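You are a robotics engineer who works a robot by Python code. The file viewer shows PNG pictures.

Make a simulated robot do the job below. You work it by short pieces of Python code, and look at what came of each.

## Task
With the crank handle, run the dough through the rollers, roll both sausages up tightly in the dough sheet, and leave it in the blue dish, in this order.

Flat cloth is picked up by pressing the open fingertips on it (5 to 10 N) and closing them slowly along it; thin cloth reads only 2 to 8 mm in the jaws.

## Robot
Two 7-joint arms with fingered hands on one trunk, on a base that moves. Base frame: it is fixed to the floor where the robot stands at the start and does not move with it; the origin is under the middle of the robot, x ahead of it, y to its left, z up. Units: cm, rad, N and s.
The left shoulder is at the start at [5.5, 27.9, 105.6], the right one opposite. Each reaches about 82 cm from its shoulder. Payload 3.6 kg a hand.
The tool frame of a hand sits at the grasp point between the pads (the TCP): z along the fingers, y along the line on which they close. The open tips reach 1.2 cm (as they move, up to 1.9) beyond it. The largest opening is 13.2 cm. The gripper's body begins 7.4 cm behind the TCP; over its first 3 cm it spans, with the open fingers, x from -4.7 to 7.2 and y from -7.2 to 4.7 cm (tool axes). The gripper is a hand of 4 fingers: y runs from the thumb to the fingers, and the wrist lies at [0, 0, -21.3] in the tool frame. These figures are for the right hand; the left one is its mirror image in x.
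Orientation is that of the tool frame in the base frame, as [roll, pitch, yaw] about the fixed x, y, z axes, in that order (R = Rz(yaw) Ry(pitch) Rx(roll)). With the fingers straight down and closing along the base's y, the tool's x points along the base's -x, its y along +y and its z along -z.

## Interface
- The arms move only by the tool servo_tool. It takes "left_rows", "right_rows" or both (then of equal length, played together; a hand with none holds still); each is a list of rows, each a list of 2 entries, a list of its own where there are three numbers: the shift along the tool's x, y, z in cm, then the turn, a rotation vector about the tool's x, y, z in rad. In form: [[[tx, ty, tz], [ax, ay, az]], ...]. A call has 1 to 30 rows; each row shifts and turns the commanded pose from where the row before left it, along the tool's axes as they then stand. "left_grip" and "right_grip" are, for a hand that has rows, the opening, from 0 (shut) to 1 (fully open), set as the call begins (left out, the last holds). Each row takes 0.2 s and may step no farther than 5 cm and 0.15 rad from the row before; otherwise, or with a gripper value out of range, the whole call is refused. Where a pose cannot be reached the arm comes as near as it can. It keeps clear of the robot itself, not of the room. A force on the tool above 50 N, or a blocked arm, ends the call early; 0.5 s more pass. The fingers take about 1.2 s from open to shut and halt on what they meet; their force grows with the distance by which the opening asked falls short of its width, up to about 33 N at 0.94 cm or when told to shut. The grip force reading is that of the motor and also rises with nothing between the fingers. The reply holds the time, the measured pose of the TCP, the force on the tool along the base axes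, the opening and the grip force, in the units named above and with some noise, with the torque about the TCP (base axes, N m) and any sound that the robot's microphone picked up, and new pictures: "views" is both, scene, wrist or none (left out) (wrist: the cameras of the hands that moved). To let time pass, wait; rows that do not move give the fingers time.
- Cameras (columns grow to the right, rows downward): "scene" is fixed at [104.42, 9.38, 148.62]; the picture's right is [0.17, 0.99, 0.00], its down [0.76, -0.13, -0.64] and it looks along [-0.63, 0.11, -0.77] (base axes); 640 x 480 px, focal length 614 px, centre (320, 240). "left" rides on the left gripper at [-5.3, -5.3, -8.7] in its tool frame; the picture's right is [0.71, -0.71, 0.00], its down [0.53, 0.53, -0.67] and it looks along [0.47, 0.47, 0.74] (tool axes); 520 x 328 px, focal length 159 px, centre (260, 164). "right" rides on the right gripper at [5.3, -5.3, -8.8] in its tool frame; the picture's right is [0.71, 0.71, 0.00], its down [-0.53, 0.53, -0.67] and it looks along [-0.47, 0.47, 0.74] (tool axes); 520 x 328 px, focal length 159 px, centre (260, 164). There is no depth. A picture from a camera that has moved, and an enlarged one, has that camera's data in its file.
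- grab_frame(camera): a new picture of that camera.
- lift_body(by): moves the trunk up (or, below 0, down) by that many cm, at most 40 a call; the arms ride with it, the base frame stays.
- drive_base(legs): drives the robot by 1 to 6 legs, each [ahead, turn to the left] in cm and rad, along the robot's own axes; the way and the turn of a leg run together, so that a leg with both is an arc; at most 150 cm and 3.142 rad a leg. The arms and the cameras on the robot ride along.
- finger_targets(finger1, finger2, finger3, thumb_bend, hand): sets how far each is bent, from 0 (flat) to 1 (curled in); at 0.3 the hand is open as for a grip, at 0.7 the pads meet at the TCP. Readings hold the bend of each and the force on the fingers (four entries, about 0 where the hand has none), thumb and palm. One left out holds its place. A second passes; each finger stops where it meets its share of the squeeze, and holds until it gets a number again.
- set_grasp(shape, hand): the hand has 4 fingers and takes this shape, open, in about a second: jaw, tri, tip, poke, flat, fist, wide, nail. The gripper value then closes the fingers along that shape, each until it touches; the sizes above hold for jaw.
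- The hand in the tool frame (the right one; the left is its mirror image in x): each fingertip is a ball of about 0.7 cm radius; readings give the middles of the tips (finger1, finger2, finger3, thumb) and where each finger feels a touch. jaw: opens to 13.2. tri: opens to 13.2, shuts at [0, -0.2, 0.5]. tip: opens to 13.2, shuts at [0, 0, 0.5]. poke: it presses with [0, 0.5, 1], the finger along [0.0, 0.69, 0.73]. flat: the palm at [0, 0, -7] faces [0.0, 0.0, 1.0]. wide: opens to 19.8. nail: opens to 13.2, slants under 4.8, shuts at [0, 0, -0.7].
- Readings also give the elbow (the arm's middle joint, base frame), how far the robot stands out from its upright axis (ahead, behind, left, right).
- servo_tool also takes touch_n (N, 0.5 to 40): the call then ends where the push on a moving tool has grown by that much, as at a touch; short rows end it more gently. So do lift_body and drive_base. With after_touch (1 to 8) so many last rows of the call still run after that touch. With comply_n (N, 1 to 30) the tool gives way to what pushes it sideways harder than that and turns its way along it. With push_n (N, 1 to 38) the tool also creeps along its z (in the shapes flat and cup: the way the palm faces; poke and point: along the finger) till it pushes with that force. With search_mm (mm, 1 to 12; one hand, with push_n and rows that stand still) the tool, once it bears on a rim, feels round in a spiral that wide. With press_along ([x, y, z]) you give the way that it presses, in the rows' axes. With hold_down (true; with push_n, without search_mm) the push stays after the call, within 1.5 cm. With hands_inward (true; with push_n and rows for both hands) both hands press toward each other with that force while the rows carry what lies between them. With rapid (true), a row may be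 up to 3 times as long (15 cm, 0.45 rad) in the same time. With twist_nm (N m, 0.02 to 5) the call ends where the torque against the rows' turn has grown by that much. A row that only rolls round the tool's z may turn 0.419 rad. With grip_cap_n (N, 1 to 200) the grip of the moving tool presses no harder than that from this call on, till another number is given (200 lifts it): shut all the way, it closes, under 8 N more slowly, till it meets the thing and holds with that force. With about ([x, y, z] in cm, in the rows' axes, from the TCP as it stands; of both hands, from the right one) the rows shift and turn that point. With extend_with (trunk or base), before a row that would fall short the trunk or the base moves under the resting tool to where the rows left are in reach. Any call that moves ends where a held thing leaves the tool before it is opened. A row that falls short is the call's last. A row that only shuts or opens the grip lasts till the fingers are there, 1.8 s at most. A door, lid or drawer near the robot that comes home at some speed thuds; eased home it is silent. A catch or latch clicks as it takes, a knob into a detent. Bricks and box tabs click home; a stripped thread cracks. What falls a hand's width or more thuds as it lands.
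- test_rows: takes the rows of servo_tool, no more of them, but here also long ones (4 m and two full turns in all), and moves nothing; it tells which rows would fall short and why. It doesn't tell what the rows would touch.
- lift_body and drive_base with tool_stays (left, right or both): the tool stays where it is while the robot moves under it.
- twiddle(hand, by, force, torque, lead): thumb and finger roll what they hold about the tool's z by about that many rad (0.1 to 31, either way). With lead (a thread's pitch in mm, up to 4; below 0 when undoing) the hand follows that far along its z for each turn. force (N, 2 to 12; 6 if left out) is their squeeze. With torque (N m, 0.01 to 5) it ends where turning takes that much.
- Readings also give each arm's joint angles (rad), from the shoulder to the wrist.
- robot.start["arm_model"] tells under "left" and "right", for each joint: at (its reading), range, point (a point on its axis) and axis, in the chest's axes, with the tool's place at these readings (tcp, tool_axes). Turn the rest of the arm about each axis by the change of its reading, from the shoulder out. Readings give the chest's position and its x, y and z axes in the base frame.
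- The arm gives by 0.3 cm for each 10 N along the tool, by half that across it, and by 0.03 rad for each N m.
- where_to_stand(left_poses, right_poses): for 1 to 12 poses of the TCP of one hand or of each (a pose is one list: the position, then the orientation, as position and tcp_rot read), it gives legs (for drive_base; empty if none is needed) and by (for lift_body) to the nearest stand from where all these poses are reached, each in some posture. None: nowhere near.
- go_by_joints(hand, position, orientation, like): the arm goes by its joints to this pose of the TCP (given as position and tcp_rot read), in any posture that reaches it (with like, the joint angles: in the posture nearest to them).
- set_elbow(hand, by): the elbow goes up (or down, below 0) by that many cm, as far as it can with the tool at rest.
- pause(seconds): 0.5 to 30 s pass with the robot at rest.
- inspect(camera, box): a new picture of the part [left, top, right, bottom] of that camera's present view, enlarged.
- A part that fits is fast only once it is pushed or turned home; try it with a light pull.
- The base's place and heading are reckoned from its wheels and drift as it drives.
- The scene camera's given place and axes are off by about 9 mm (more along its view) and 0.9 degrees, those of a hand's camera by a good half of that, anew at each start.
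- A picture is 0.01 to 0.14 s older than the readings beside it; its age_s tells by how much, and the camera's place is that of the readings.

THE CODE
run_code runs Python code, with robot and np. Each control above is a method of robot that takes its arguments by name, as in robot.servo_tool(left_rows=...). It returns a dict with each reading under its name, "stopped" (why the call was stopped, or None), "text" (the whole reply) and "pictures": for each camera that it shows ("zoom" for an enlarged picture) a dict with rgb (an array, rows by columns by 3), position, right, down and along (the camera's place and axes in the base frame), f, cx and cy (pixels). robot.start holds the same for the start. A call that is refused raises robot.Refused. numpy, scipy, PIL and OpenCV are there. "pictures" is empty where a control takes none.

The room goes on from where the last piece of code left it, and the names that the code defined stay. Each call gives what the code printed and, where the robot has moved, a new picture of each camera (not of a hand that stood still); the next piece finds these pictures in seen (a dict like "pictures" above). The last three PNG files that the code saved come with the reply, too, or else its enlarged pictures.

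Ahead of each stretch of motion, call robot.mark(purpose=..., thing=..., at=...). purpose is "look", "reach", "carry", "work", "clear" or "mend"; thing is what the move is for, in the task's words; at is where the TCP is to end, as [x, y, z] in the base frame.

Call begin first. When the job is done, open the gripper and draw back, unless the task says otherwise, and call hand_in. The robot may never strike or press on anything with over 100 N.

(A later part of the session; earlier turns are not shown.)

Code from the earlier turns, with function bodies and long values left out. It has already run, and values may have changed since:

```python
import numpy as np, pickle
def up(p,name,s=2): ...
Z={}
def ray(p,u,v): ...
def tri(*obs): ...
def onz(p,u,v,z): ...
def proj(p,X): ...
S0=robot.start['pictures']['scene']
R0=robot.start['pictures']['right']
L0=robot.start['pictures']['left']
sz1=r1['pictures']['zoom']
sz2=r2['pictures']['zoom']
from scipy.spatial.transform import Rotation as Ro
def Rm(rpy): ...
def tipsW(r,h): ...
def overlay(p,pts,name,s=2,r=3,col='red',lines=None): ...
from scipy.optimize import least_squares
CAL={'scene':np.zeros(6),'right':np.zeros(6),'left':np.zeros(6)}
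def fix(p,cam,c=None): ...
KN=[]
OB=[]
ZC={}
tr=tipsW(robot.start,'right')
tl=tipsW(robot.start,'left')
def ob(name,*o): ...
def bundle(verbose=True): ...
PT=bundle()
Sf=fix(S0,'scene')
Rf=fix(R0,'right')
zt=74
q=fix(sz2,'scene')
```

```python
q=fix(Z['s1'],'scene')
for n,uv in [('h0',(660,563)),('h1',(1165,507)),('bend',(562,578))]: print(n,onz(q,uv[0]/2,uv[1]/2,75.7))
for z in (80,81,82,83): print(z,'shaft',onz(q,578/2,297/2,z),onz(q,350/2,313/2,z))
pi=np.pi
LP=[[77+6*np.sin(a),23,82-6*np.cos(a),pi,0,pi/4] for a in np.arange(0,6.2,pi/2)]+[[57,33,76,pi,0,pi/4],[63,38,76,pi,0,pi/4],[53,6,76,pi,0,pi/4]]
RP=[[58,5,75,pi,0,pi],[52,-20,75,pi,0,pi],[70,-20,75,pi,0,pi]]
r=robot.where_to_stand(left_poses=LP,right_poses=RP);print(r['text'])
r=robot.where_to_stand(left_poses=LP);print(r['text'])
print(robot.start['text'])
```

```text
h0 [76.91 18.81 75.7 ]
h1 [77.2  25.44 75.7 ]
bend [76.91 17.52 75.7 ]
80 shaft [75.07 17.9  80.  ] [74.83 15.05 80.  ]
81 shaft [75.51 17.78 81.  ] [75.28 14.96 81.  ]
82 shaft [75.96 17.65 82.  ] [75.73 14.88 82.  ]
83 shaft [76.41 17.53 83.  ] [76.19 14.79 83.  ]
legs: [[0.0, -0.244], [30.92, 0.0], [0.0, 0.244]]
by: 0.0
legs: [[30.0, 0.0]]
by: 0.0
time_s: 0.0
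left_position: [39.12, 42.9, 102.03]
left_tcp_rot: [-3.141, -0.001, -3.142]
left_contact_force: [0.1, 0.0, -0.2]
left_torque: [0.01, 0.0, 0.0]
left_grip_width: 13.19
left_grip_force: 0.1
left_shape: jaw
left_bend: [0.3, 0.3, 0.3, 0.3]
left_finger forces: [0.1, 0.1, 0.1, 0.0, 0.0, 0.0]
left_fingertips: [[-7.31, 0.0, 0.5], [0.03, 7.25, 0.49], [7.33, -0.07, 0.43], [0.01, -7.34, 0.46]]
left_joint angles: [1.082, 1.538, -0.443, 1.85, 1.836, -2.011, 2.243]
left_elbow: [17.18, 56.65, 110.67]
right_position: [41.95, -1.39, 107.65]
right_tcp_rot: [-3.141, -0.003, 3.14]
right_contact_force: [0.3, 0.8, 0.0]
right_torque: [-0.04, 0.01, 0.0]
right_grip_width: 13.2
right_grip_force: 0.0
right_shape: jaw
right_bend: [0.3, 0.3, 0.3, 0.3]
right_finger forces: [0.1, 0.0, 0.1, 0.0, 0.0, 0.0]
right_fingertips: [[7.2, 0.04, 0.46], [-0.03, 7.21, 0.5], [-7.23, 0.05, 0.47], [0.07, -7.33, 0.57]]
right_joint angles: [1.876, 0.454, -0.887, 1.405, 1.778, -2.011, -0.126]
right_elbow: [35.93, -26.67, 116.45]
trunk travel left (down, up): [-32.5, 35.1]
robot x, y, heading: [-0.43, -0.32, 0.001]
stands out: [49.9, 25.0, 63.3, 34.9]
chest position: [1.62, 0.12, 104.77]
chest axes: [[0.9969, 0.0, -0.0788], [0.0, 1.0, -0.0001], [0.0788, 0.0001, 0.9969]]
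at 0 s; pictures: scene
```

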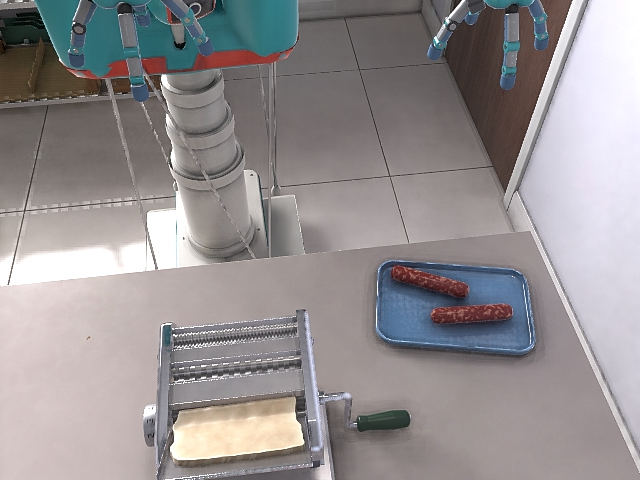

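```python
AM=robot.start['arm_model']
def fk(h,q,chest_p,chest_R,allp=False):
    m=AM[h];R=np.eye(3);t=np.zeros(3);P=[]
    for i in range(7):
        pt=R@np.array(m['point'][i])+t;ax=R@np.array(m['axis'][i]);P.append(pt)
        Ri=Ro.from_rotvec(ax/np.linalg.norm(ax)*(q[i]-m['at'][i])).as_matrix()
        R=Ri@R;t=Ri@(t-pt)+pt
    p=R@np.array(m['tcp'])+t;Rt=R@np.array(m['tool_axes']).T
    if allp: return [chest_p+chest_R@x for x in P]
    return chest_p+chest_R@p,chest_R@Rt
def chest(r): return np.array(r['chest position']),np.array(r['chest axes']).T
def ik(h,p,R,q0,cp,cR):
    lo,hi=np.array(AM[h]['range']).T
    def f(q):
        a,b=fk(h,q,cp,cR);return np.r_[(a-p),20*Ro.from_matrix(b@R.T).as_rotvec(),.03*(q-q0)]
    s=least_squares(f,np.clip(q0,lo+.021,hi-.021),bounds=(lo+.02,hi-.02));return s.x,np.linalg.norm(s.fun[:6])
cp,cR=chest(robot.start)
print(fk('left',robot.start['left_joint angles'],cp,cR))
Rc=Rm([pi,0,pi/4])
for bx in (20,23,26):
    q=np.array(robot.start['left_joint angles'])
    for p in [[77,23,76],[83,23,82],[77,23,88],[71,23,82],[57,33,76],[53,6,76]]:
        q,e=ik('left',np.array(p,float),Rc,q,cp+[bx,0,0],cR);print(bx,p,q.round(2),round(e,2))
Lf=fix(L0,'left')
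for z in (75,80,85,90): print(z,onz(Sf,90,78,z),onz(Sf,285,55,z))
print(tri((Sf,290,50),(Lf,1425/3,365/3)))
```

```text
(array([ 38.95905236,  42.91981112, 102.17524129]), array([[-1.00001826e+00, -5.09603267e-04,  1.14687542e-03],
       [-5.26636413e-04,  9.99999259e-01, -1.10979294e-03],
       [-1.14630009e-03, -1.11100701e-03, -1.00001779e+00]]))
20 [77, 23, 76] [ 1.24  0.71 -1.06  1.23  1.32 -1.55 -0.06] 0.0
20 [83, 23, 82] [ 1.43  0.56 -1.05  0.79  1.36 -1.61 -0.3 ] 0.0
20 [77, 23, 88] [ 1.41  0.78 -0.98  1.28  1.44 -1.75 -0.03] 0.0
20 [71, 23, 82] [ 1.23  0.87 -0.99  1.61  1.4  -1.67  0.15] 0.0
20 [57, 33, 76] [ 0.87  1.34 -0.98  2.17  1.37 -1.43  0.23] 0.0
20 [53, 6, 76] [ 1.17  0.5  -1.18  2.05  1.21 -1.72  0.91] 0.0
23 [77, 23, 76] [ 1.19  0.77 -1.05  1.41  1.32 -1.56  0.04] 0.0
23 [83, 23, 82] [ 1.37  0.67 -1.03  1.06  1.37 -1.63 -0.15] 0.0
23 [77, 23, 88] [ 1.36  0.84 -0.96  1.45  1.46 -1.76  0.07] 0.0
23 [71, 23, 82] [ 1.19  0.92 -0.98  1.75  1.41 -1.68  0.24] 0.0
23 [57, 33, 76] [ 0.83  1.4  -0.98  2.28  1.35 -1.4   0.29] 0.0
23 [53, 6, 76] [ 1.15  0.49 -1.2   2.14  1.2  -1.74  1.  ] 0.0
26 [77, 23, 76] [ 1.15  0.83 -1.04  1.57  1.32 -1.57  0.13] 0.0
26 [83, 23, 82] [ 1.31  0.75 -1.01  1.27  1.38 -1.65 -0.04] 0.0
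26 [77, 23, 88] [ 1.32  0.9  -0.94  1.61  1.49 -1.77  0.16] 0.0
26 [71, 23, 82] [ 1.16  0.97 -0.96  1.89  1.42 -1.68  0.32] 0.0
26 [57, 33, 76] [ 0.79  1.46 -0.99  2.39  1.32 -1.37  0.35] 0.0
26 [53, 6, 76] [ 1.14  0.46 -1.22  2.22  1.18 -1.77  1.1 ] 0.0
75 [ -0.98 -19.41  75.  ] [-2.82 19.56 75.  ]
80 [  6.23 -17.49  80.  ] [ 4.52 18.86 80.  ]
85 [ 13.44 -15.56  85.  ] [11.85 18.17 85.  ]
90 [ 20.65 -13.63  90.  ] [19.18 17.47 90.  ]
(array([ 6.75, 19.6 , 82.81]), [0.26, 0.26])
at 0 s; pictures: none, as the robot has not moved
```

```python
robot.mark(purpose='reach',thing='crank handle',at=[61,43,102])
r=robot.drive_base(legs=[[22,0]]);print(r['text']);LAST=r
```

```text
time_s: 1.9
left_position: [61.35, 42.94, 101.95]
left_tcp_rot: [3.14, -0.004, -3.138]
left_contact_force: [0.4, -0.8, -0.8]
left_torque: [-0.02, 0.0, 0.0]
left_grip_width: 13.19
left_grip_force: 0.0
left_shape: jaw
left_bend: [0.3, 0.3, 0.3, 0.3]
left_finger forces: [0.0, 0.0, 0.1, 0.0, 0.0, 0.0]
left_fingertips: [[-7.31, 0.0, 0.5], [0.03, 7.25, 0.49], [7.33, -0.07, 0.43], [0.01, -7.34, 0.46]]
left_joint angles: [1.082, 1.538, -0.445, 1.85, 1.836, -2.012, 2.243]
left_elbow: [39.26, 56.46, 110.38]
right_position: [64.28, -1.17, 107.44]
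right_tcp_rot: [3.14, -0.002, -3.137]
right_contact_force: [-1.1, 0.8, 0.3]
right_torque: [-0.01, 0.01, 0.0]
right_grip_width: 13.2
right_grip_force: 0.2
right_shape: jaw
right_bend: [0.3, 0.3, 0.3, 0.3]
right_finger forces: [0.0, 0.1, 0.0, 0.1, 0.1, 0.0]
right_fingertips: [[7.2, 0.04, 0.46], [-0.03, 7.21, 0.5], [-7.23, 0.05, 0.47], [0.07, -7.33, 0.57]]
right_joint angles: [1.874, 0.454, -0.887, 1.405, 1.778, -2.011, -0.126]
right_elbow: [57.99, -26.34, 115.89]
trunk travel left (down, up): [-32.5, 35.1]
robot x, y, heading: [22.26, -0.13, 0.005]
stands out: [50.0, 25.3, 63.3, 34.9]
chest position: [24.09, 0.06, 104.79]
chest axes: [[0.9968, 0.003, -0.0797], [-0.0031, 1.0, -0.0001], [0.0797, 0.0003, 0.9968]]
at 2 s; pictures: scene, right, left
```

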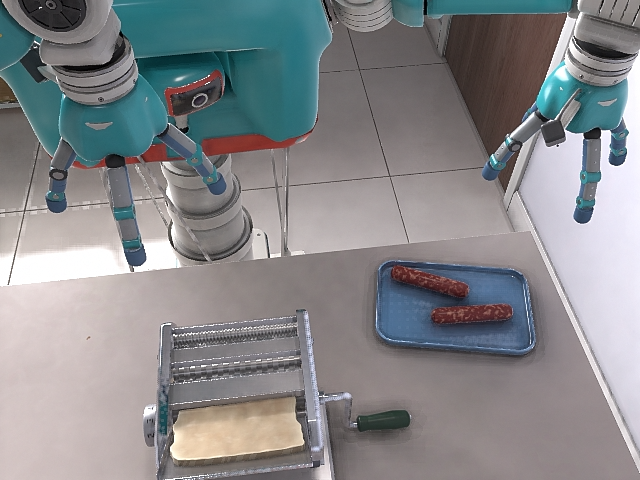

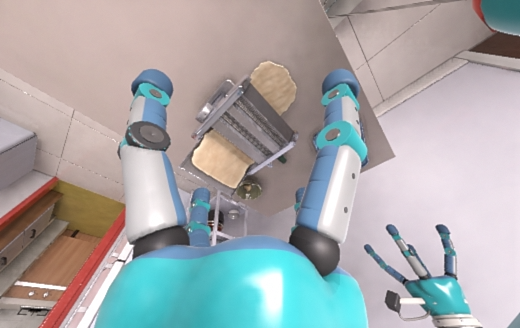

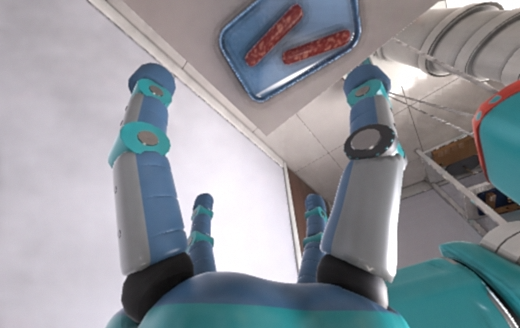

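```python
P1=dict(seen);st1=LAST
Z['h3']=robot.inspect(camera='scene',box=[30,130,240,280])['pictures']['zoom']
Z['h4']=robot.inspect(camera='scene',box=[470,95,640,230])['pictures']['zoom']
Z['r3']=robot.inspect(camera='right',box=[170,55,320,205])['pictures']['zoom']
overlay(fix(Z['h3'],'scene'),tipsW(st1,'right'),'a.png',2)
overlay(fix(Z['h4'],'scene'),tipsW(st1,'left'),'b.png',2)
overlay(fix(Z['r3'],'right'),[PT['mL'],PT['mR'],PT['hend']],'c.png',3)
for X in tipsW(st1,'right'): print(X.round(2),proj(fix(Z['h3'],'scene'),X)*2)
for X in tipsW(st1,'left'): print(X.round(2),proj(fix(Z['h4'],'scene'),X)*2)
```

```text
[ 57.08  -1.16 106.99] [676.87362783 106.19395834]
[ 64.28   6.04 106.95] [1135.58264003  369.04294708]
[ 71.51  -1.09 106.96] [658.88590204 787.27470733]
[ 64.24  -8.5  106.86] [178.37045245 477.59600262]
[ 68.66  42.97 101.42] [870.05702736 849.99449411]
[ 61.29  50.19 101.47] [1105.42522132  449.68788719]
[ 54.02  42.84 101.55] [494.52535717 194.31904622]
[ 61.36  35.6  101.48] [222.43839392 552.85774724]
at 2 s; pictures: a.png, b.png, c.png
```

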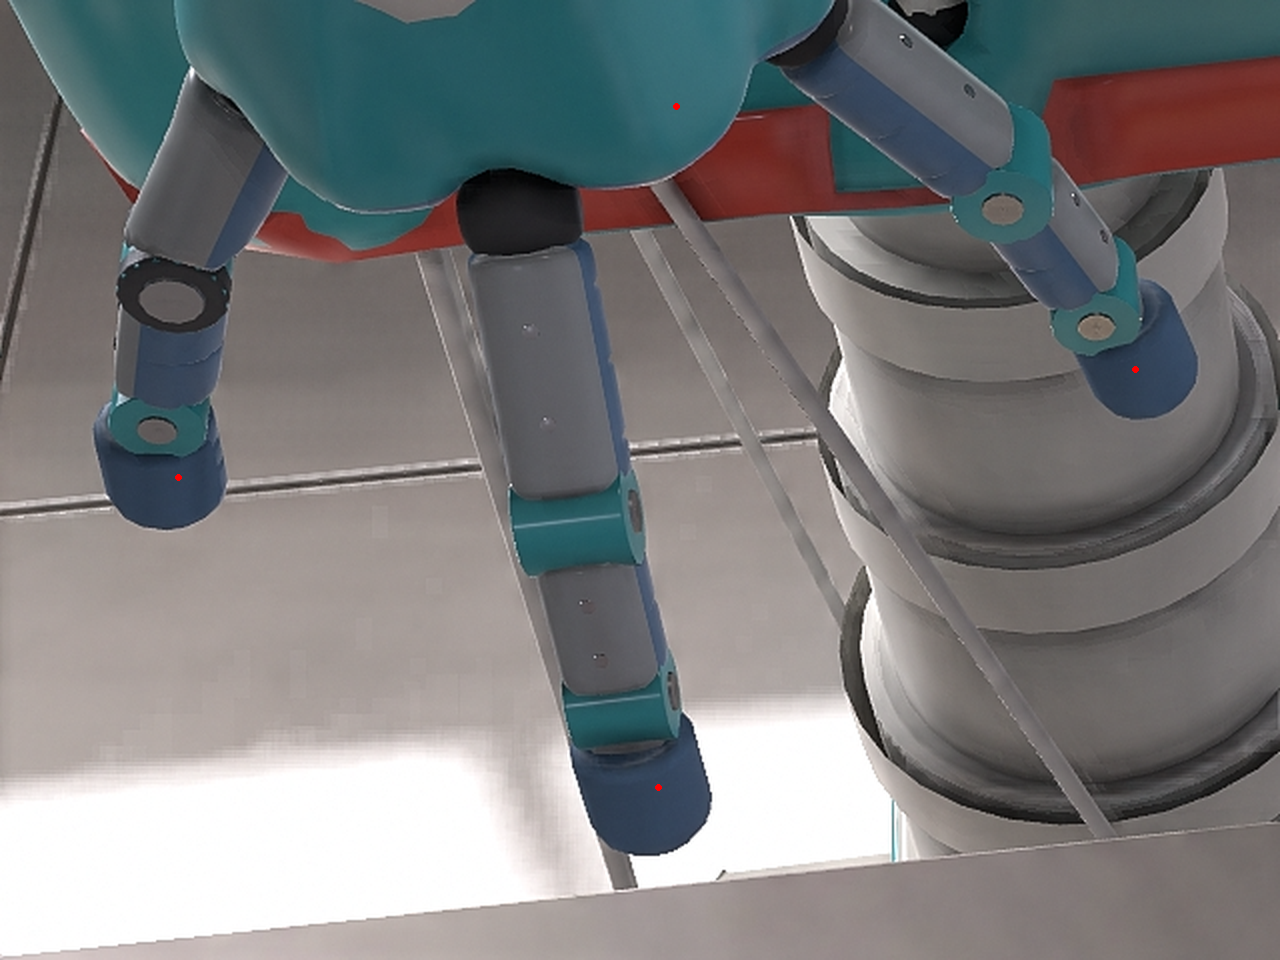

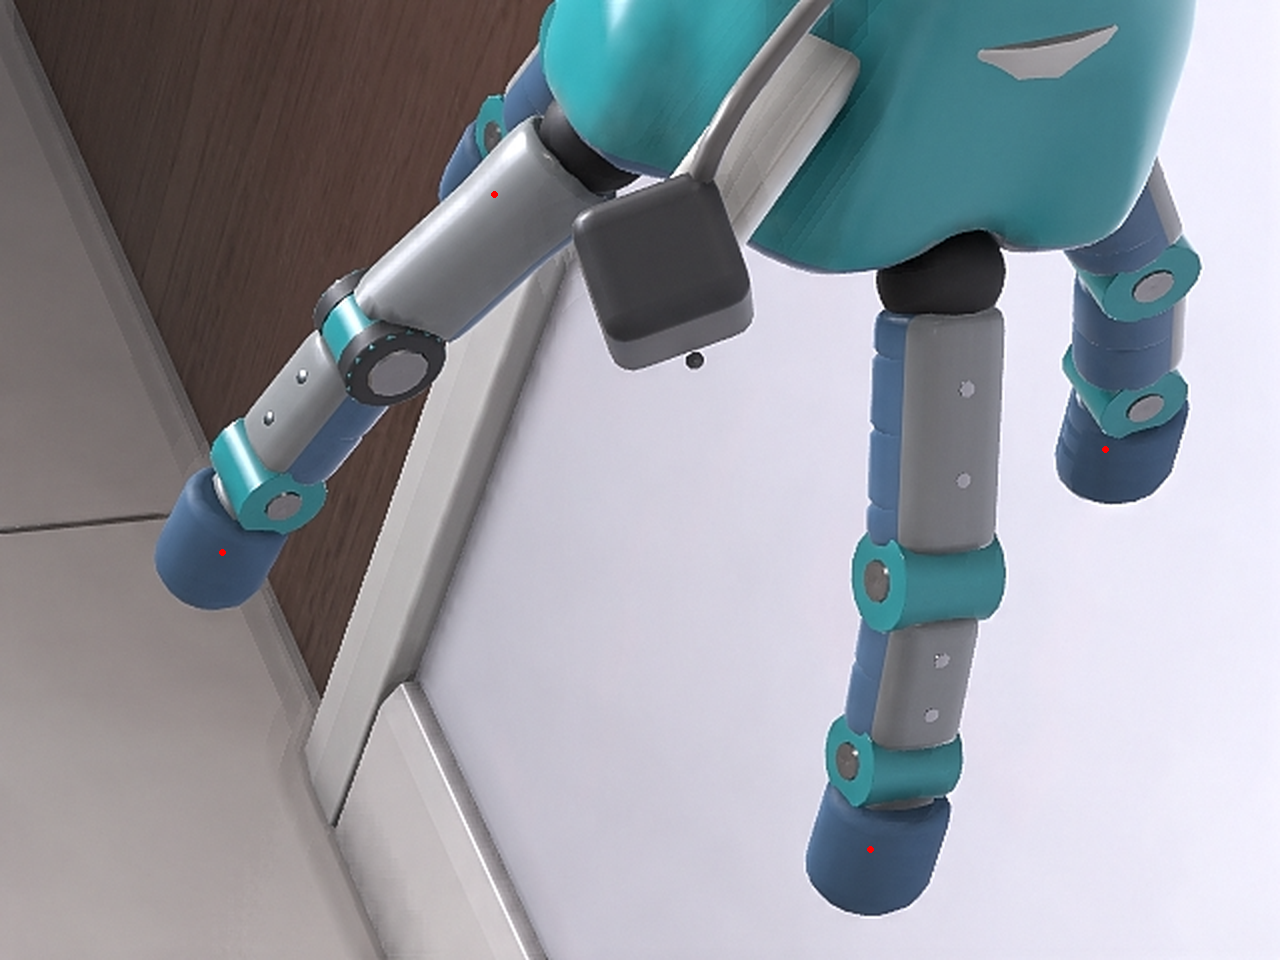

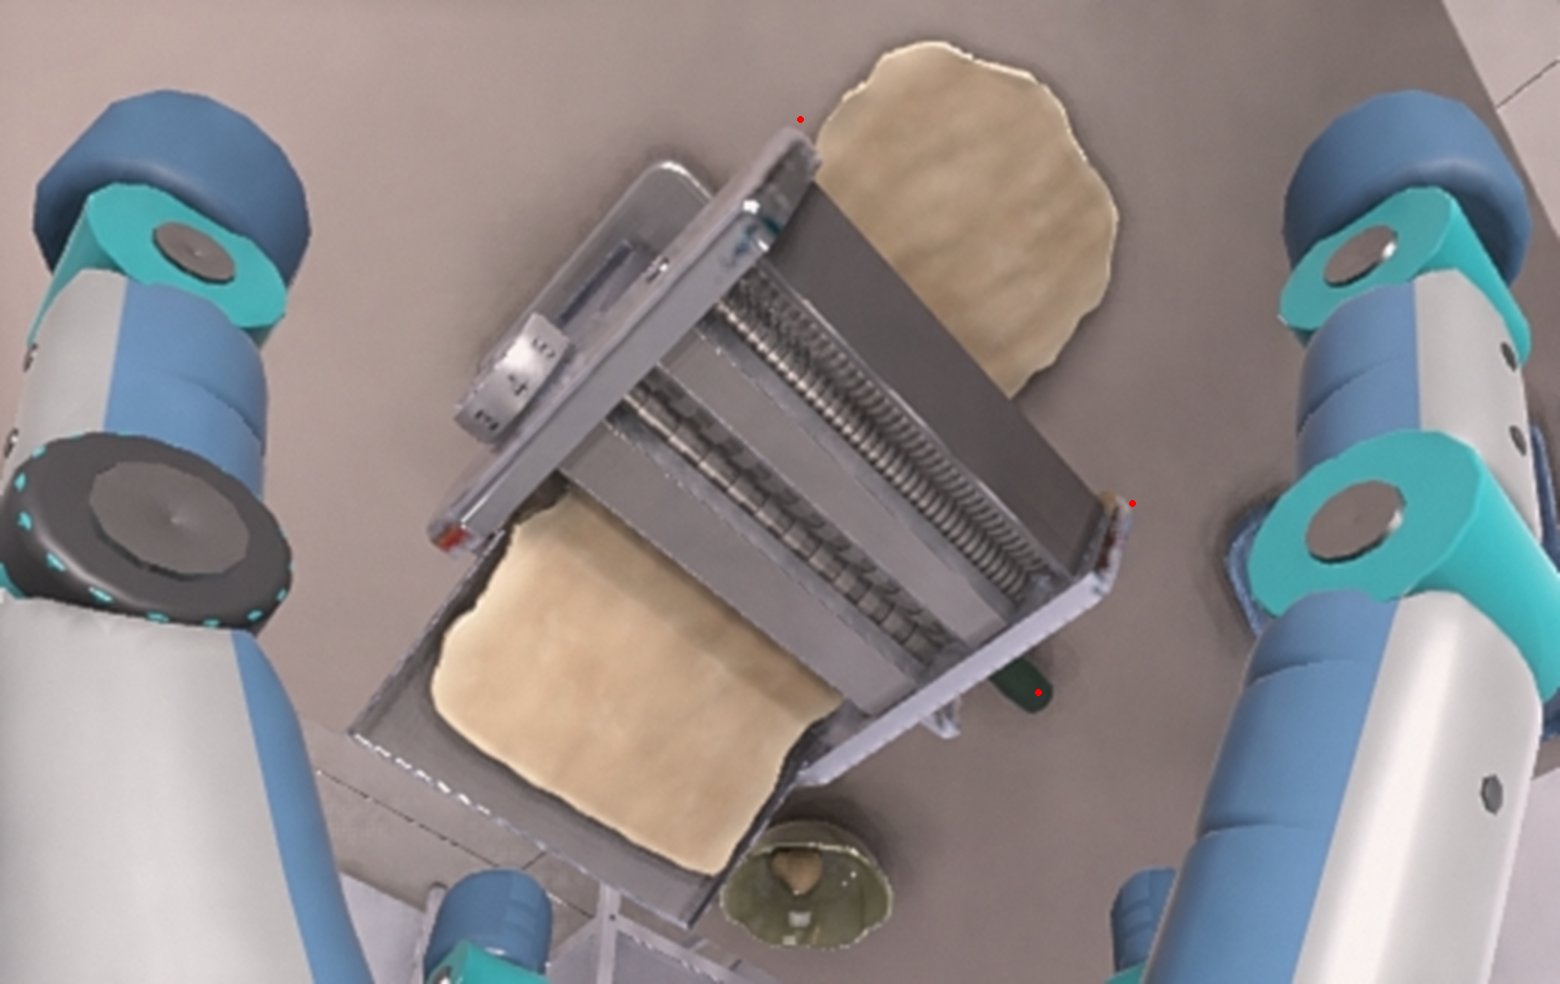

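```python
OB[:]=[o for o in OB if o[4] not in('mL','mR')]
tr=tipsW(st1,'right');tl=tipsW(st1,'left')
for X,(u,v) in [(tr[1],(1141,368)),(tr[2],(647,795)),(tr[3],(166,474))]: KN.append(('scene',Z['h3'],u/2,v/2,X,2.5))
for X,(u,v) in [(tl[0],(872,853)),(tl[1],(1116,448)),(tl[3],(213,552))]: KN.append(('scene',Z['h4'],u/2,v/2,X,2.5))
ob('mR',('scene',Z['s2'],255/2,153/2,3),('right',Z['r3'],757/3,217/3,2))
ob('mL',('scene',Z['s2'],960/2,82/2,3),('right',Z['r3'],1095/3,578/3,2))
ob('mLr',('scene',Z['s2'],1040/2,800/2,3),('right',Z['r3'],810/3,777/3,2))
ob('dR',('scene',Z['s2'],303/2,853/2,3),('right',Z['r3'],440/3,708/3,3))
ob('dL',('scene',Z['s2'],968/2,775/2,3),('right',Z['r3'],715/3,872/3,2))
ob('hend',('right',Z['r3'],1037/3,697/3,2))
ob('bendU',('scene',Z['s1'],578/2,297/2,4),('right',Z['r3'],948/3,728/3,2))
L1=P1['left']
ob('A1',('left',L1,296,12,1));ob('A2',('left',L1,252,59,1));
ob('tcorner',('left',L1,267,134,1))
ob('dtip',('right',Z['r1'],595/2,68/2,3),('right',Z['r3'],1030/3,75/3,2))
ob('dtip2',('right',Z['r1'],527/2,50/2,3),('right',Z['r3'],933/3,42/3,2))
PT=bundle()
up(L1,'a.png',3)
```

```text
scene [ 0.407  0.902 -1.429 -0.008 -0.006 -0.011]
right [ 0.549  0.117 -0.453 -0.008  0.008 -0.   ]
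left [ 0.12  -0.164  0.34  -0.005 -0.001  0.009]
A1 [55.4  28.92 75.77]
A2 [59.54 38.24 75.43]
B1 [63.26 32.94 75.71]
bendU [77.06 17.4  84.51]
dL [84.32 11.41 91.4 ]
dR [84.   -0.58 91.7 ]
dtip [59.95  3.54 73.74]
dtip2 [61.74  0.35 73.64]
f1 [-37.25  56.66  -0.  ]
hend [77.25 25.24 75.87]
mL [67.09 13.49 87.61]
mLr [83.02 12.98 86.1 ]
mR [66.53 -2.25 87.7 ]
tcorner [49.06 52.35 73.83]
[('scene', 'kn', array([-2.6,  0.4])), ('scene', 'kn', array([ 2. , -0.3])), ('left', 'kn', array([-2.3, -1.1])), ('scene', 'kn', array([-2.5,  0.1])), ('scene', 'kn', array([ 0.5, -1.6])), ('scene', 'kn', array([-1.6,  0.5])), ('scene', 'kn', array([1.7, 0.3])), ('scene', 'A1', array([0.2, 1.9])), ('scene', 'A2', array([1.7, 0.2])), ('right', 'A2', array([ 1.6, -0.3])), ('scene', 'tcorner', array([-2.2,  0.3])), ('right', 'mLr', array([-5.6, -0.4])), ('left', 'A1', array([46.2, 20.2])), ('left', 'A2', array([31.2, -0.8]))]
at 2 s; pictures: a.png
```

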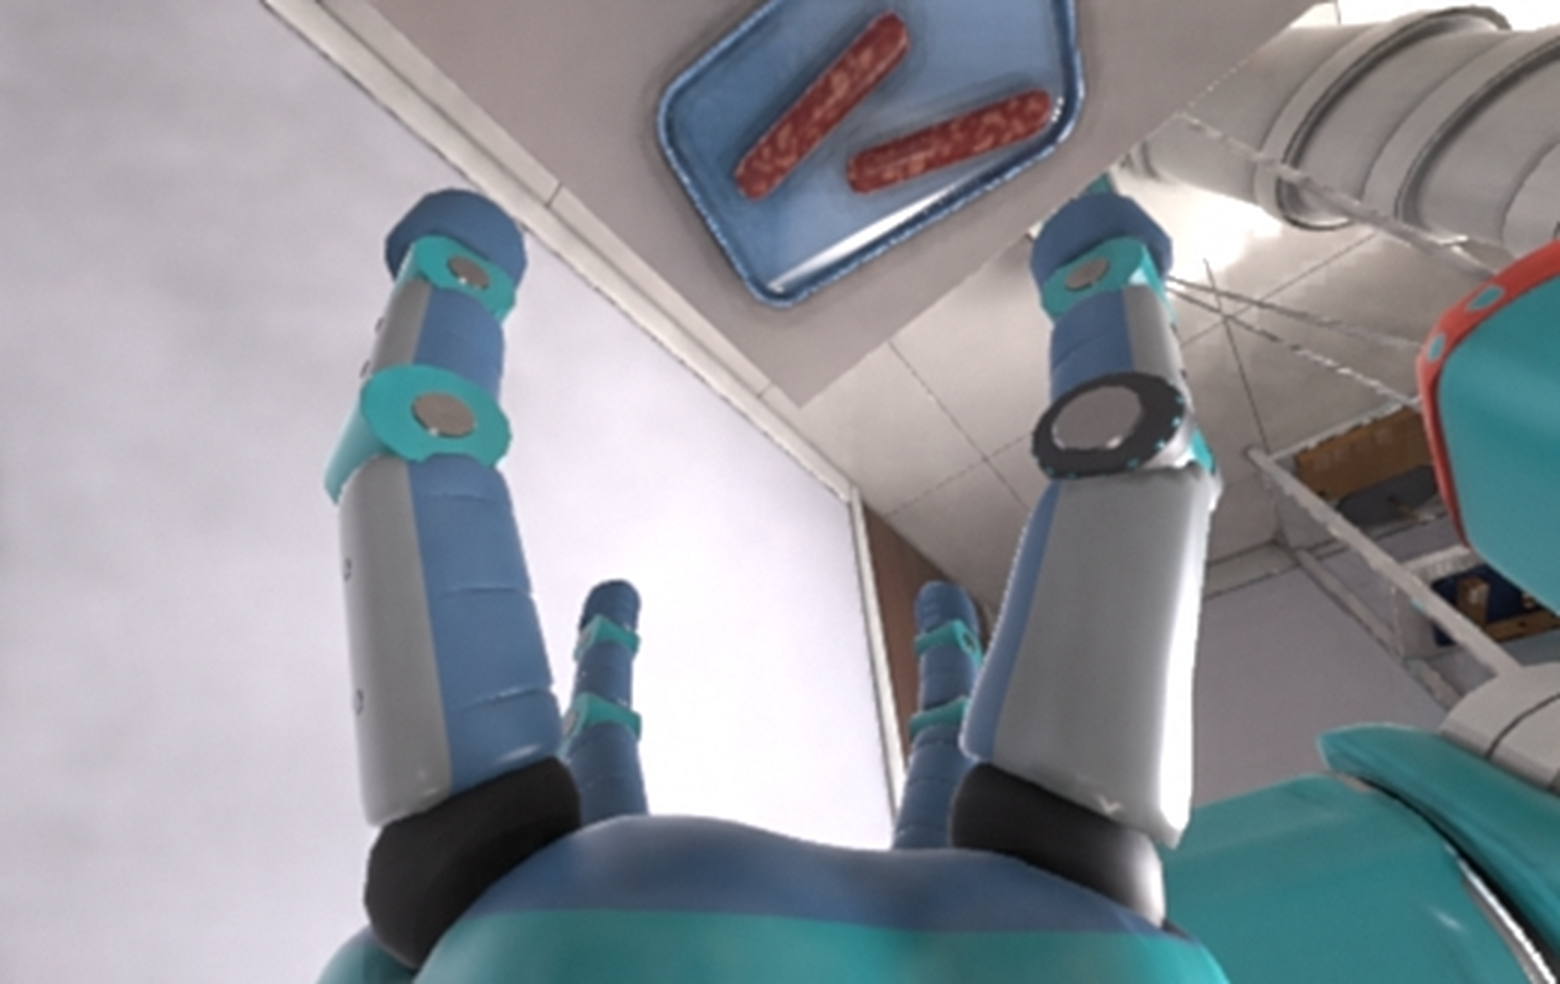

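```python
OB[:]=[o for o in OB if not(o[4] in('A1','A2') and o[0]=='left') and o[4]!='mLr']
ob('A1',('left',L1,1030/3,112/3,1));ob('A2',('left',L1,868/3,172/3,1));ob('B1',('left',L1,888/3,35/3,1))
ob('B2',('left',L1,757/3,178/3,1),('scene',sz2,470,229,3))
PT=bundle()
from scipy.interpolate import CubicSpline,PchipInterpolator
from scipy.spatial.transform import Slerp
CMD={}
def meas(r,h): return np.array(r[h+'_position'],float),Rm(r[h+'_tcp_rot'])
for h in('left','right'): CMD[h]=meas(LAST,h)
def torows(p0,R0,poses):
    rows=[]
    for p,R in poses:
        rows.append([[float(x) for x in R0.T@(p-p0)],[float(x) for x in Ro.from_matrix(R0.T@R).as_rotvec()]]);p0,R0=p,R
    return rows
def path(start,wps,v=3.5,w=.13,n=None,ease=True):
    P=np.array([start[0]]+[np.array(x[0],float) for x in wps]);Rs=[start[1]]
    for x in wps: Rs.append(Rs[-1] if x[1] is None else x[1])
    Rr=Ro.from_matrix(np.array(Rs))
    d=[max(np.linalg.norm(P[i+1]-P[i])/v,(Rr[i].inv()*Rr[i+1]).magnitude()/w,1e-3) for i in range(len(wps))]
    t=np.r_[0,np.cumsum(d)];f=PchipInterpolator(t,P);sl=Slerp(t,Rr)
    N=n or max(2,int(np.ceil(t[-1]+(1.5 if ease else 0))))
    while True:
        wt=np.ones(N)
        if ease and N>=4: wt[0]=wt[-1]=.45;wt[1]=wt[-2]=.85
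        s=np.clip(np.cumsum(wt)/wt.sum()*t[-1],0,t[-1])
        poses=[(f(x),sl(x).as_matrix()) for x in s];rows=torows(*start,poses)
        if max(np.linalg.norm(r[0]) for r in rows)<4.9 and max(np.linalg.norm(r[1]) for r in rows)<.148: return poses
        N+=1
def show(r,hs=('left','right')):
    print('t',r['time_s'],'stopped:',r['stopped'])
    for h in hs:
        print(' ',h,r[h+'_position'],r[h+'_tcp_rot'],'F',r[h+'_contact_force'],'T',r[h+'_torque'],'w',r[h+'_grip_width'],'gf',r[h+'_grip_force'],'ff',r[h+'_finger forces'])
    for l in r['text'].split('\n'):
        if not l.startswith(('left_','right_','time_s','trunk tr','robot x','stands out','chest ')): print('   |',l)
def play(left=None,right=None,quiet=False,**kw):
    global LAST
    D={h:list(p) for h,p in(('left',left),('right',right)) if p is not None};N=max(len(p) for p in D.values())
    for p in D.values(): p+= [p[-1]]*(N-len(p))
    nch=int(np.ceil(N/30));sz=int(np.ceil(N/nch))
    for i in range(0,N,sz):
        a={h+'_rows':torows(*CMD[h],p[i:i+sz]) for h,p in D.items()}
        r=robot.servo_tool(**a,**kw);LAST=r
        for h,p in D.items(): CMD[h]=p[i:i+sz][-1]
        if r['stopped'] or 'push_n' in kw or 'comply_n' in kw:
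            for h in D: CMD[h]=meas(r,h)
        if r['stopped']: break
    if not quiet: show(r,list(D))
    return r
def go(h,*wps,v=3.5,w=.13,n=None,hold=0,grip=None,ease=True,**kw):
    ps=path(CMD[h],wps,v,w,n,ease);ps+=[ps[-1]]*hold
    if grip is not None: kw[h+'_grip']=grip
    return play(**{h:ps},**kw)
def down(yaw): return Rm([pi,0,yaw])
Rc=down(pi/4-.03)
ps=path(CMD['left'],[([74,28,91],Rc)])
print(len(ps),robot.test_rows(left_rows=torows(*CMD['left'],ps))['text'])
robot.mark(purpose='reach',thing='crank handle',at=[74,28,91])
r=play(left=ps,left_grip=.42);print(r['left_fingertips'],r['left_joint angles'])
```

```text
scene [ 0.402  0.938 -1.391 -0.007 -0.007 -0.01 ]
right [ 0.509  0.16  -0.412 -0.004  0.011  0.002]
left [ 0.037 -0.205  0.359 -0.005 -0.004 -0.003]
A1 [54.86 29.15 75.41]
A2 [59.5  37.85 75.63]
B1 [63.16 33.03 75.5 ]
B2 [63.9  42.81 75.55]
bendU [76.97 17.41 84.39]
dL [84.24 11.41 91.27]
dR [83.93 -0.6  91.6 ]
dtip [59.79  3.58 73.61]
dtip2 [61.59  0.39 73.49]
f1 [-37.21  56.64   0.  ]
hend [77.12 25.28 75.64]
mL [67.01 13.5  87.54]
mR [66.46 -2.25 87.64]
tcorner [49.23 52.49 74.02]
[('scene', 'kn', array([-2.6,  0.5])), ('scene', 'kn', array([ 2.1, -0.2])), ('scene', 'kn', array([-2.5,  0.1])), ('scene', 'kn', array([ 0.4, -1.6])), ('scene', 'kn', array([1.9, 0.3])), ('right', 'dR', array([-1.7, -0.3])), ('left', 'A2', array([-2.1, -0.2]))]
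20 every row is in reach
left fingertips at the last pose, as now bent (base frame): [[68.5, 23.0, 90.6], [78.8, 22.7, 90.7], [79.2, 33.0, 90.6], [68.8, 33.3, 90.6]]
t 6.9 stopped: None
  left [73.88, 28.01, 91.16] [-3.141, 0.0, 0.76] F [0.0, 0.4, 0.3] T [0.03, -0.01, -0.04] w 5.54 gf 0.1 ff [0.0, 0.0, 0.1, 0.1, 0.1, 0.1]
   | left joints allow a turn about the tool's z of: [2.967, -2.967]
[[-3.44, -0.03, 0.55], [0.02, 3.39, 0.45], [3.53, 0.02, 0.49], [0.01, -3.43, 0.47]] [1.372, 1.026, -0.965, 1.583, 1.571, -1.77, 0.023]
at 7 s; pictures: scene, left
```

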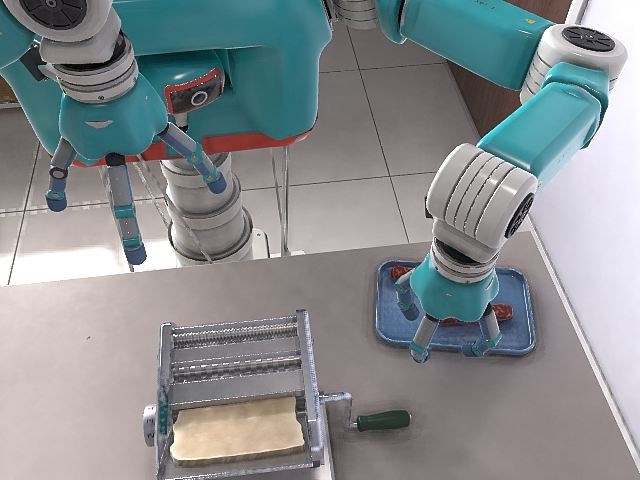

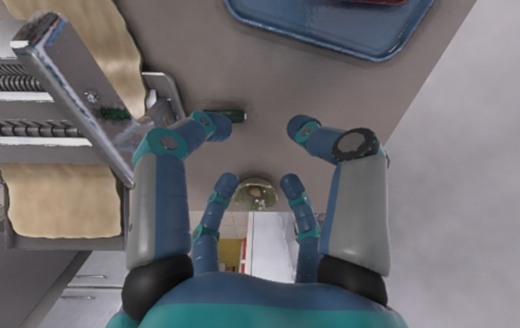

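```python
L2=seen['left']
Z['l1']=robot.inspect(camera='left',box=[60,50,280,190])['pictures']['zoom']
q=fix(Z['l1'],'left')
hub=np.array([76.9,14.6,84.4])
overlay(q,[PT['hend'],PT['bendU'],PT['mL'],hub],'a.png',3,lines=[[hub,PT['bendU'],[77,17.4,75.7],PT['hend']]])
Z['s3']=robot.inspect(camera='scene',box=[380,250,520,375])['pictures']['zoom']
overlay(fix(Z['s3'],'scene'),tipsW(LAST,'left'),'b.png',2)
up(L2,'c.png',3)
```

```text
at 7 s; pictures: a.png, b.png, c.png
```

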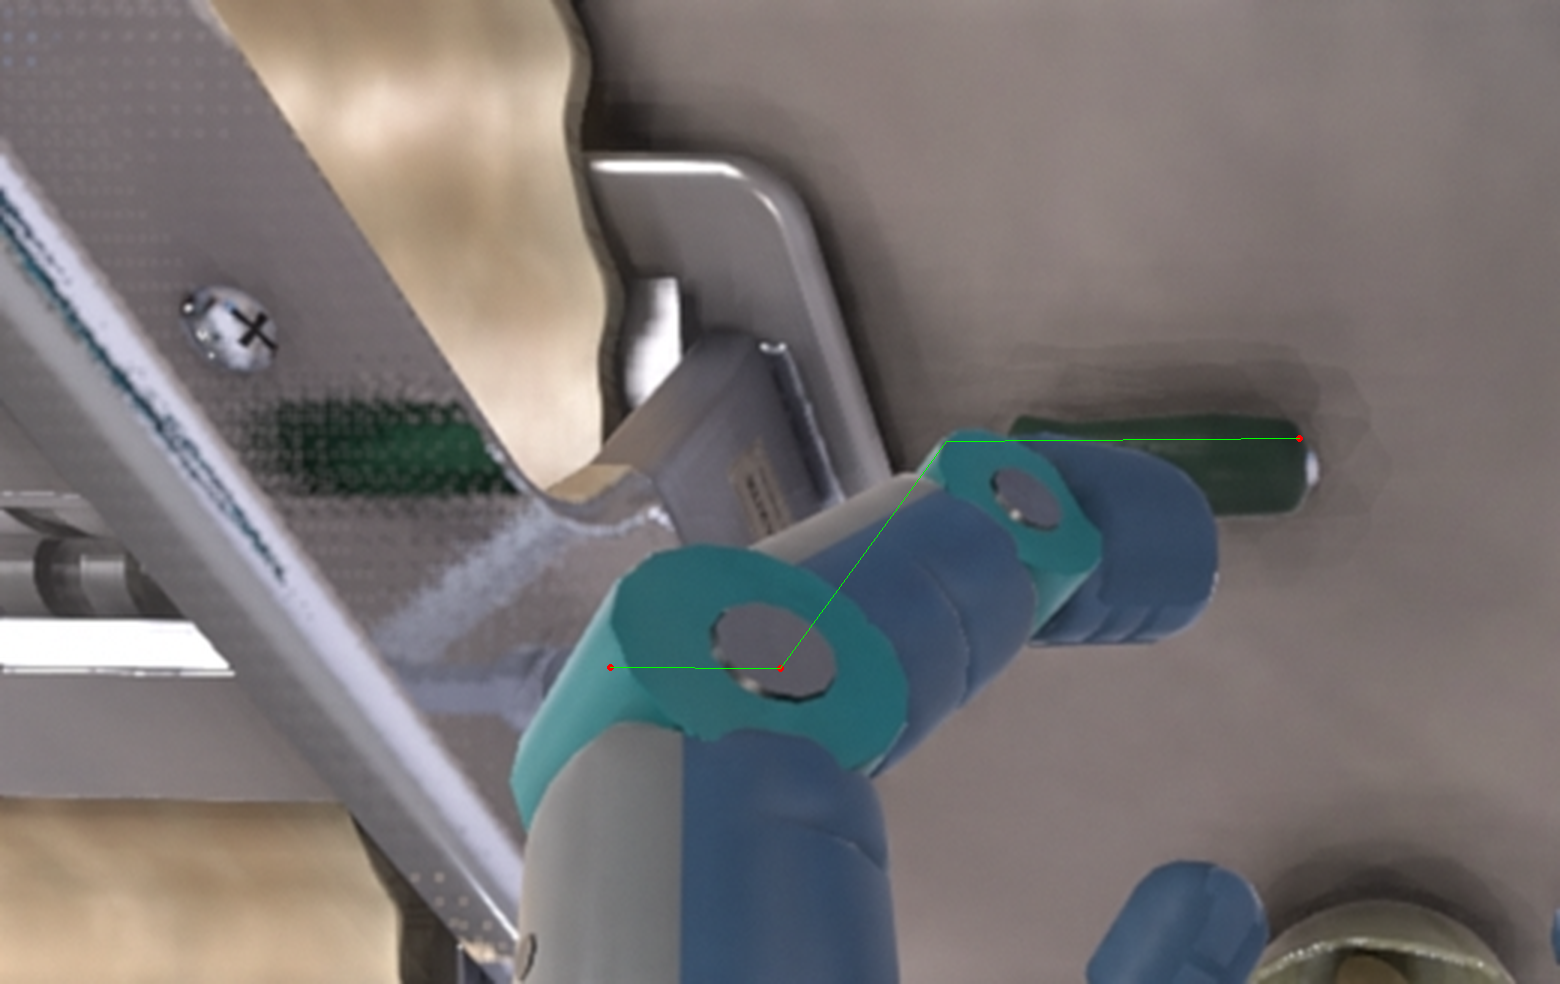

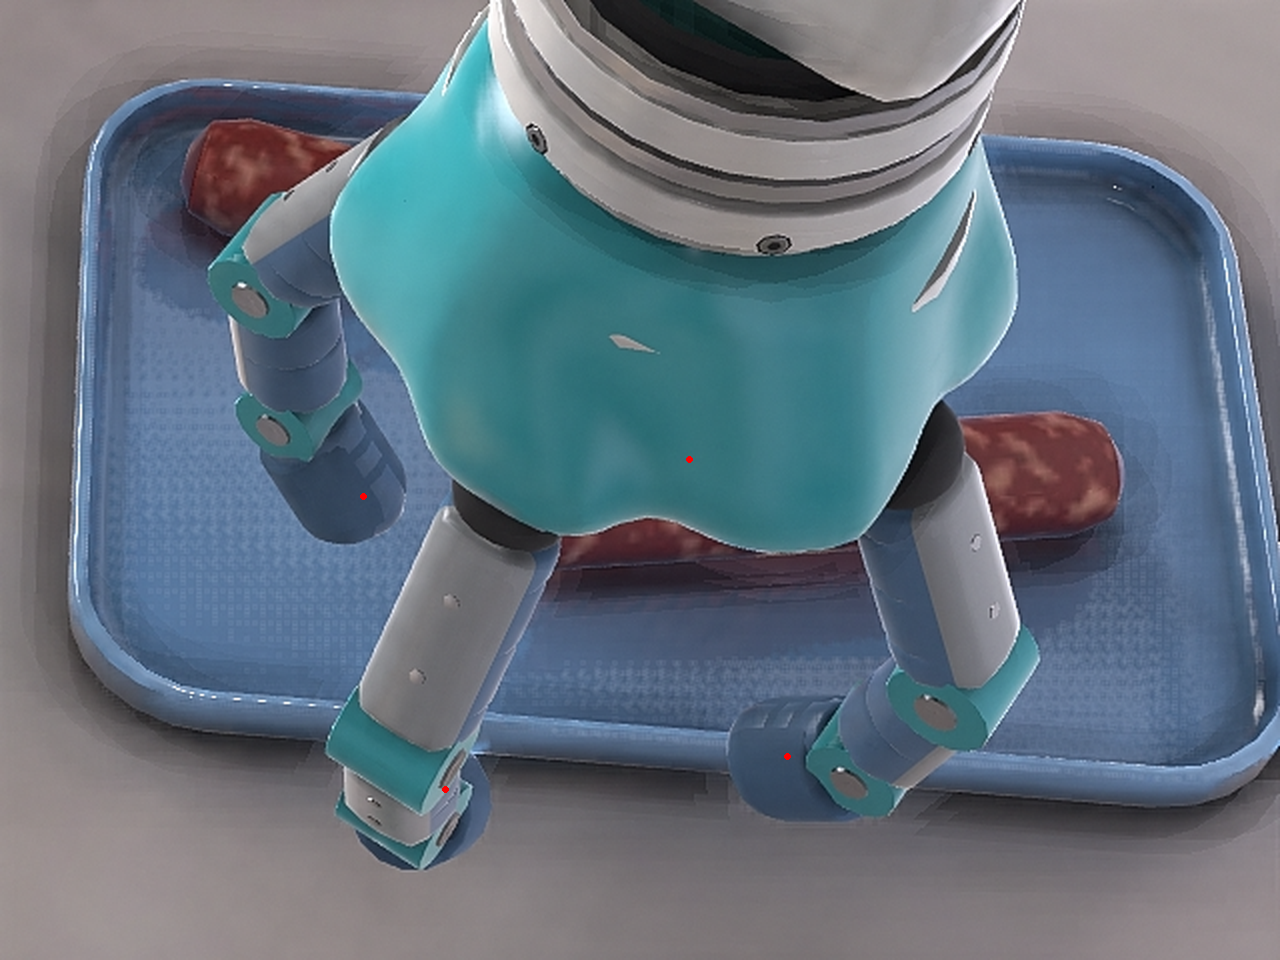

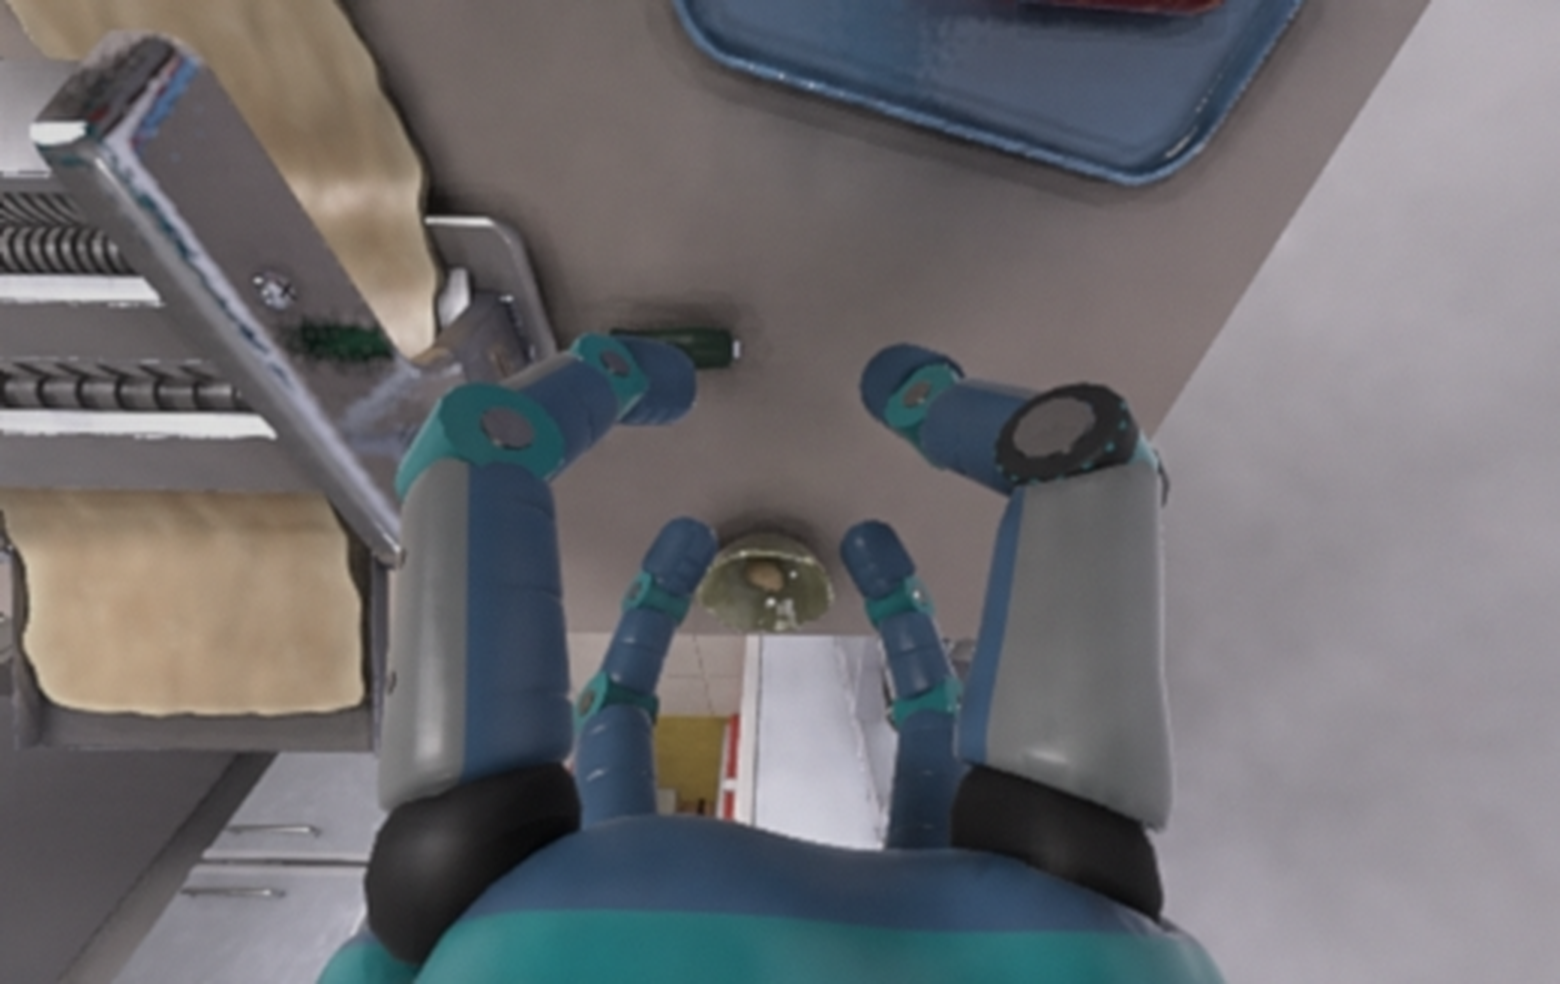

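```python
st2=LAST
ob('hend',('left',Z['l1'],1290/3,467/3,1.5))
ob('hub',('left',Z['l1'],548/3,690/3,4),('scene',Z['s1'],293/2,318/2,3))
ob('mL',('left',L2,72/3,135/3,4))
ob('screw',('left',Z['l1'],232/3,328/3,1.5),('scene',Z['s2'],1015/2,240/2,2))
ob('dL',('left',L2,358/3,703/3,2))
ob('plate',('left',Z['l1'],768/3,190/3,3),('right',Z['r1'],622/2,295/2,2))
ob('cap',('left',Z['l1'],1312/3,468/3,1.5),('scene',Z['s1'],1180/2,503/2,2))
tl=tipsW(st2,'left')
for X,(u,v) in [(tl[0],(352,492))]: KN.append(('scene',Z['s3'],u/2,v/2,X,4))
print(tl)
PT=bundle()
q=fix(Z['s1'],'scene')
for z in (75.5,75.8,76.1):print([onz(q,u/2,v/2,z) for u,v in [(660,563),(1165,507),(562,578)]])
for z in (83.5,84,84.5):print([onz(q,u/2,v/2,z) for u,v in [(293,318),(578,297)]])
q=fix(Z['s2'],'scene')
print([onz(q,u/2,v/2,87.5) for u,v in [(272,568),(972,492),(275,462),(962,388)]])
q=fix(L2,'left')
print([onz(q,u/3,v/3,87.5) for u,v in [(0,490),(325,493),(0,432),(275,438)]])
```

```text
[[71.36567192 25.66209157 90.61001788]
 [76.22975628 25.56677809 90.70799098]
 [76.45224948 30.42760648 90.66998823]
 [71.52405632 30.5032782  90.69203288]]
scene [ 0.465  0.897 -1.438 -0.008 -0.007 -0.011]
right [ 0.593  0.083 -0.456 -0.011  0.007 -0.001]
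left [ 0.046 -0.163  0.219 -0.001 -0.005 -0.003]
A1 [55.07 29.07 75.66]
A2 [59.71 37.74 75.91]
B1 [63.34 32.95 75.79]
B2 [64.08 42.69 75.81]
bendU [77.1  17.39 84.6 ]
cap [77.38 25.55 76.37]
dL [84.36 11.42 91.49]
dR [84.03 -0.57 91.77]
dtip [60.03  3.56 73.81]
dtip2 [61.82  0.37 73.72]
f1 [-37.01  56.49   0.  ]
hend [77.38 25.1  76.24]
hub [76.98 14.03 84.96]
mL [67.13 13.53 87.56]
mR [66.57 -2.24 87.75]
plate [71.93 15.02 74.88]
screw [70.64 14.3  86.38]
tcorner [49.38 52.36 74.17]
[('scene', 'kn', array([-2.6,  0.4])), ('scene', 'kn', array([ 2. , -0.3])), ('left', 'kn', array([1.9, 0.1])), ('left', 'kn', array([-1.9, -0.1])), ('scene', 'kn', array([-2.6,  0.1])), ('scene', 'kn', array([ 0.3, -1.6])), ('scene', 'kn', array([1.6, 0.2])), ('right', 'dR', array([-1.6, -0.3])), ('left', 'A2', array([-2.3, -0.2])), ('left', 'hub', array([1.6, 0.4]))]
[array([76.79, 18.89, 75.5 ]), array([77.05, 25.53, 75.5 ]), array([76.79, 17.6 , 75.5 ])]
[array([76.9 , 18.85, 75.8 ]), array([77.17, 25.47, 75.8 ]), array([76.91, 17.57, 75.8 ])]
[array([77.02, 18.81, 76.1 ]), array([77.29, 25.4 , 76.1 ]), array([77.03, 17.53, 76.1 ])]
[array([76.34, 14.16, 83.5 ]), array([76.6 , 17.54, 83.5 ])]
[array([76.57, 14.12, 84.  ]), array([76.82, 17.48, 84.  ])]
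[array([76.79, 14.09, 84.5 ]), array([77.05, 17.42, 84.5 ])]
[array([76.42, -1.94, 87.5 ]), array([76.96, 12.44, 87.5 ]), array([74.05, -1.88, 87.5 ]), array([74.57, 12.55, 87.5 ])]
[array([76.71,  0.87, 87.5 ]), array([77.05, 12.14, 87.5 ]), array([74.33,  3.63, 87.5 ]), array([74.73, 12.12, 87.5 ])]
at 7 s; pictures: none, as the robot has not moved
```

```python
def Rx(a): return Ro.from_rotvec([a,0,0]).as_matrix()
def Ry(a): return Ro.from_rotvec([0,a,0]).as_matrix()
def Rz(a): return Ro.from_rotvec([0,0,a]).as_matrix()
Rk=Rz(-.035)@Rx(-.17)@down(pi/4)
robot.mark(purpose='reach',thing='crank handle',at=[77.25,22.6,76.5])
r=go('left',([77.2,23.8,82.5],Rk),([77.25,22.6,76.5],Rk),v=2.2,grip=.52)
print(tipsW(r,'left').round(2))
Z['l2']=robot.inspect(camera='left',box=[130,60,390,230])['pictures']['zoom']
Z['s4']=robot.inspect(camera='scene',box=[310,360,450,465])['pictures']['zoom']
```

```text
t 9.3 stopped: None
  left [77.07, 22.5, 76.76] [3.015, 0.119, 0.745] F [-0.9, 0.7, 0.8] T [0.0, 0.01, 0.0] w 6.82 gf 0.2 ff [0.1, 0.0, 0.0, 0.0, 0.0, 0.0]
   | left joints allow a turn about the tool's z of: [2.793, -3.142]
[[74.11 19.65 76.72]
 [79.86 19.51 76.76]
 [80.   25.11 75.71]
 [74.28 25.33 75.73]]
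at 9 s; pictures: scene, left, 025_zoom.png, 026_zoom.png
```

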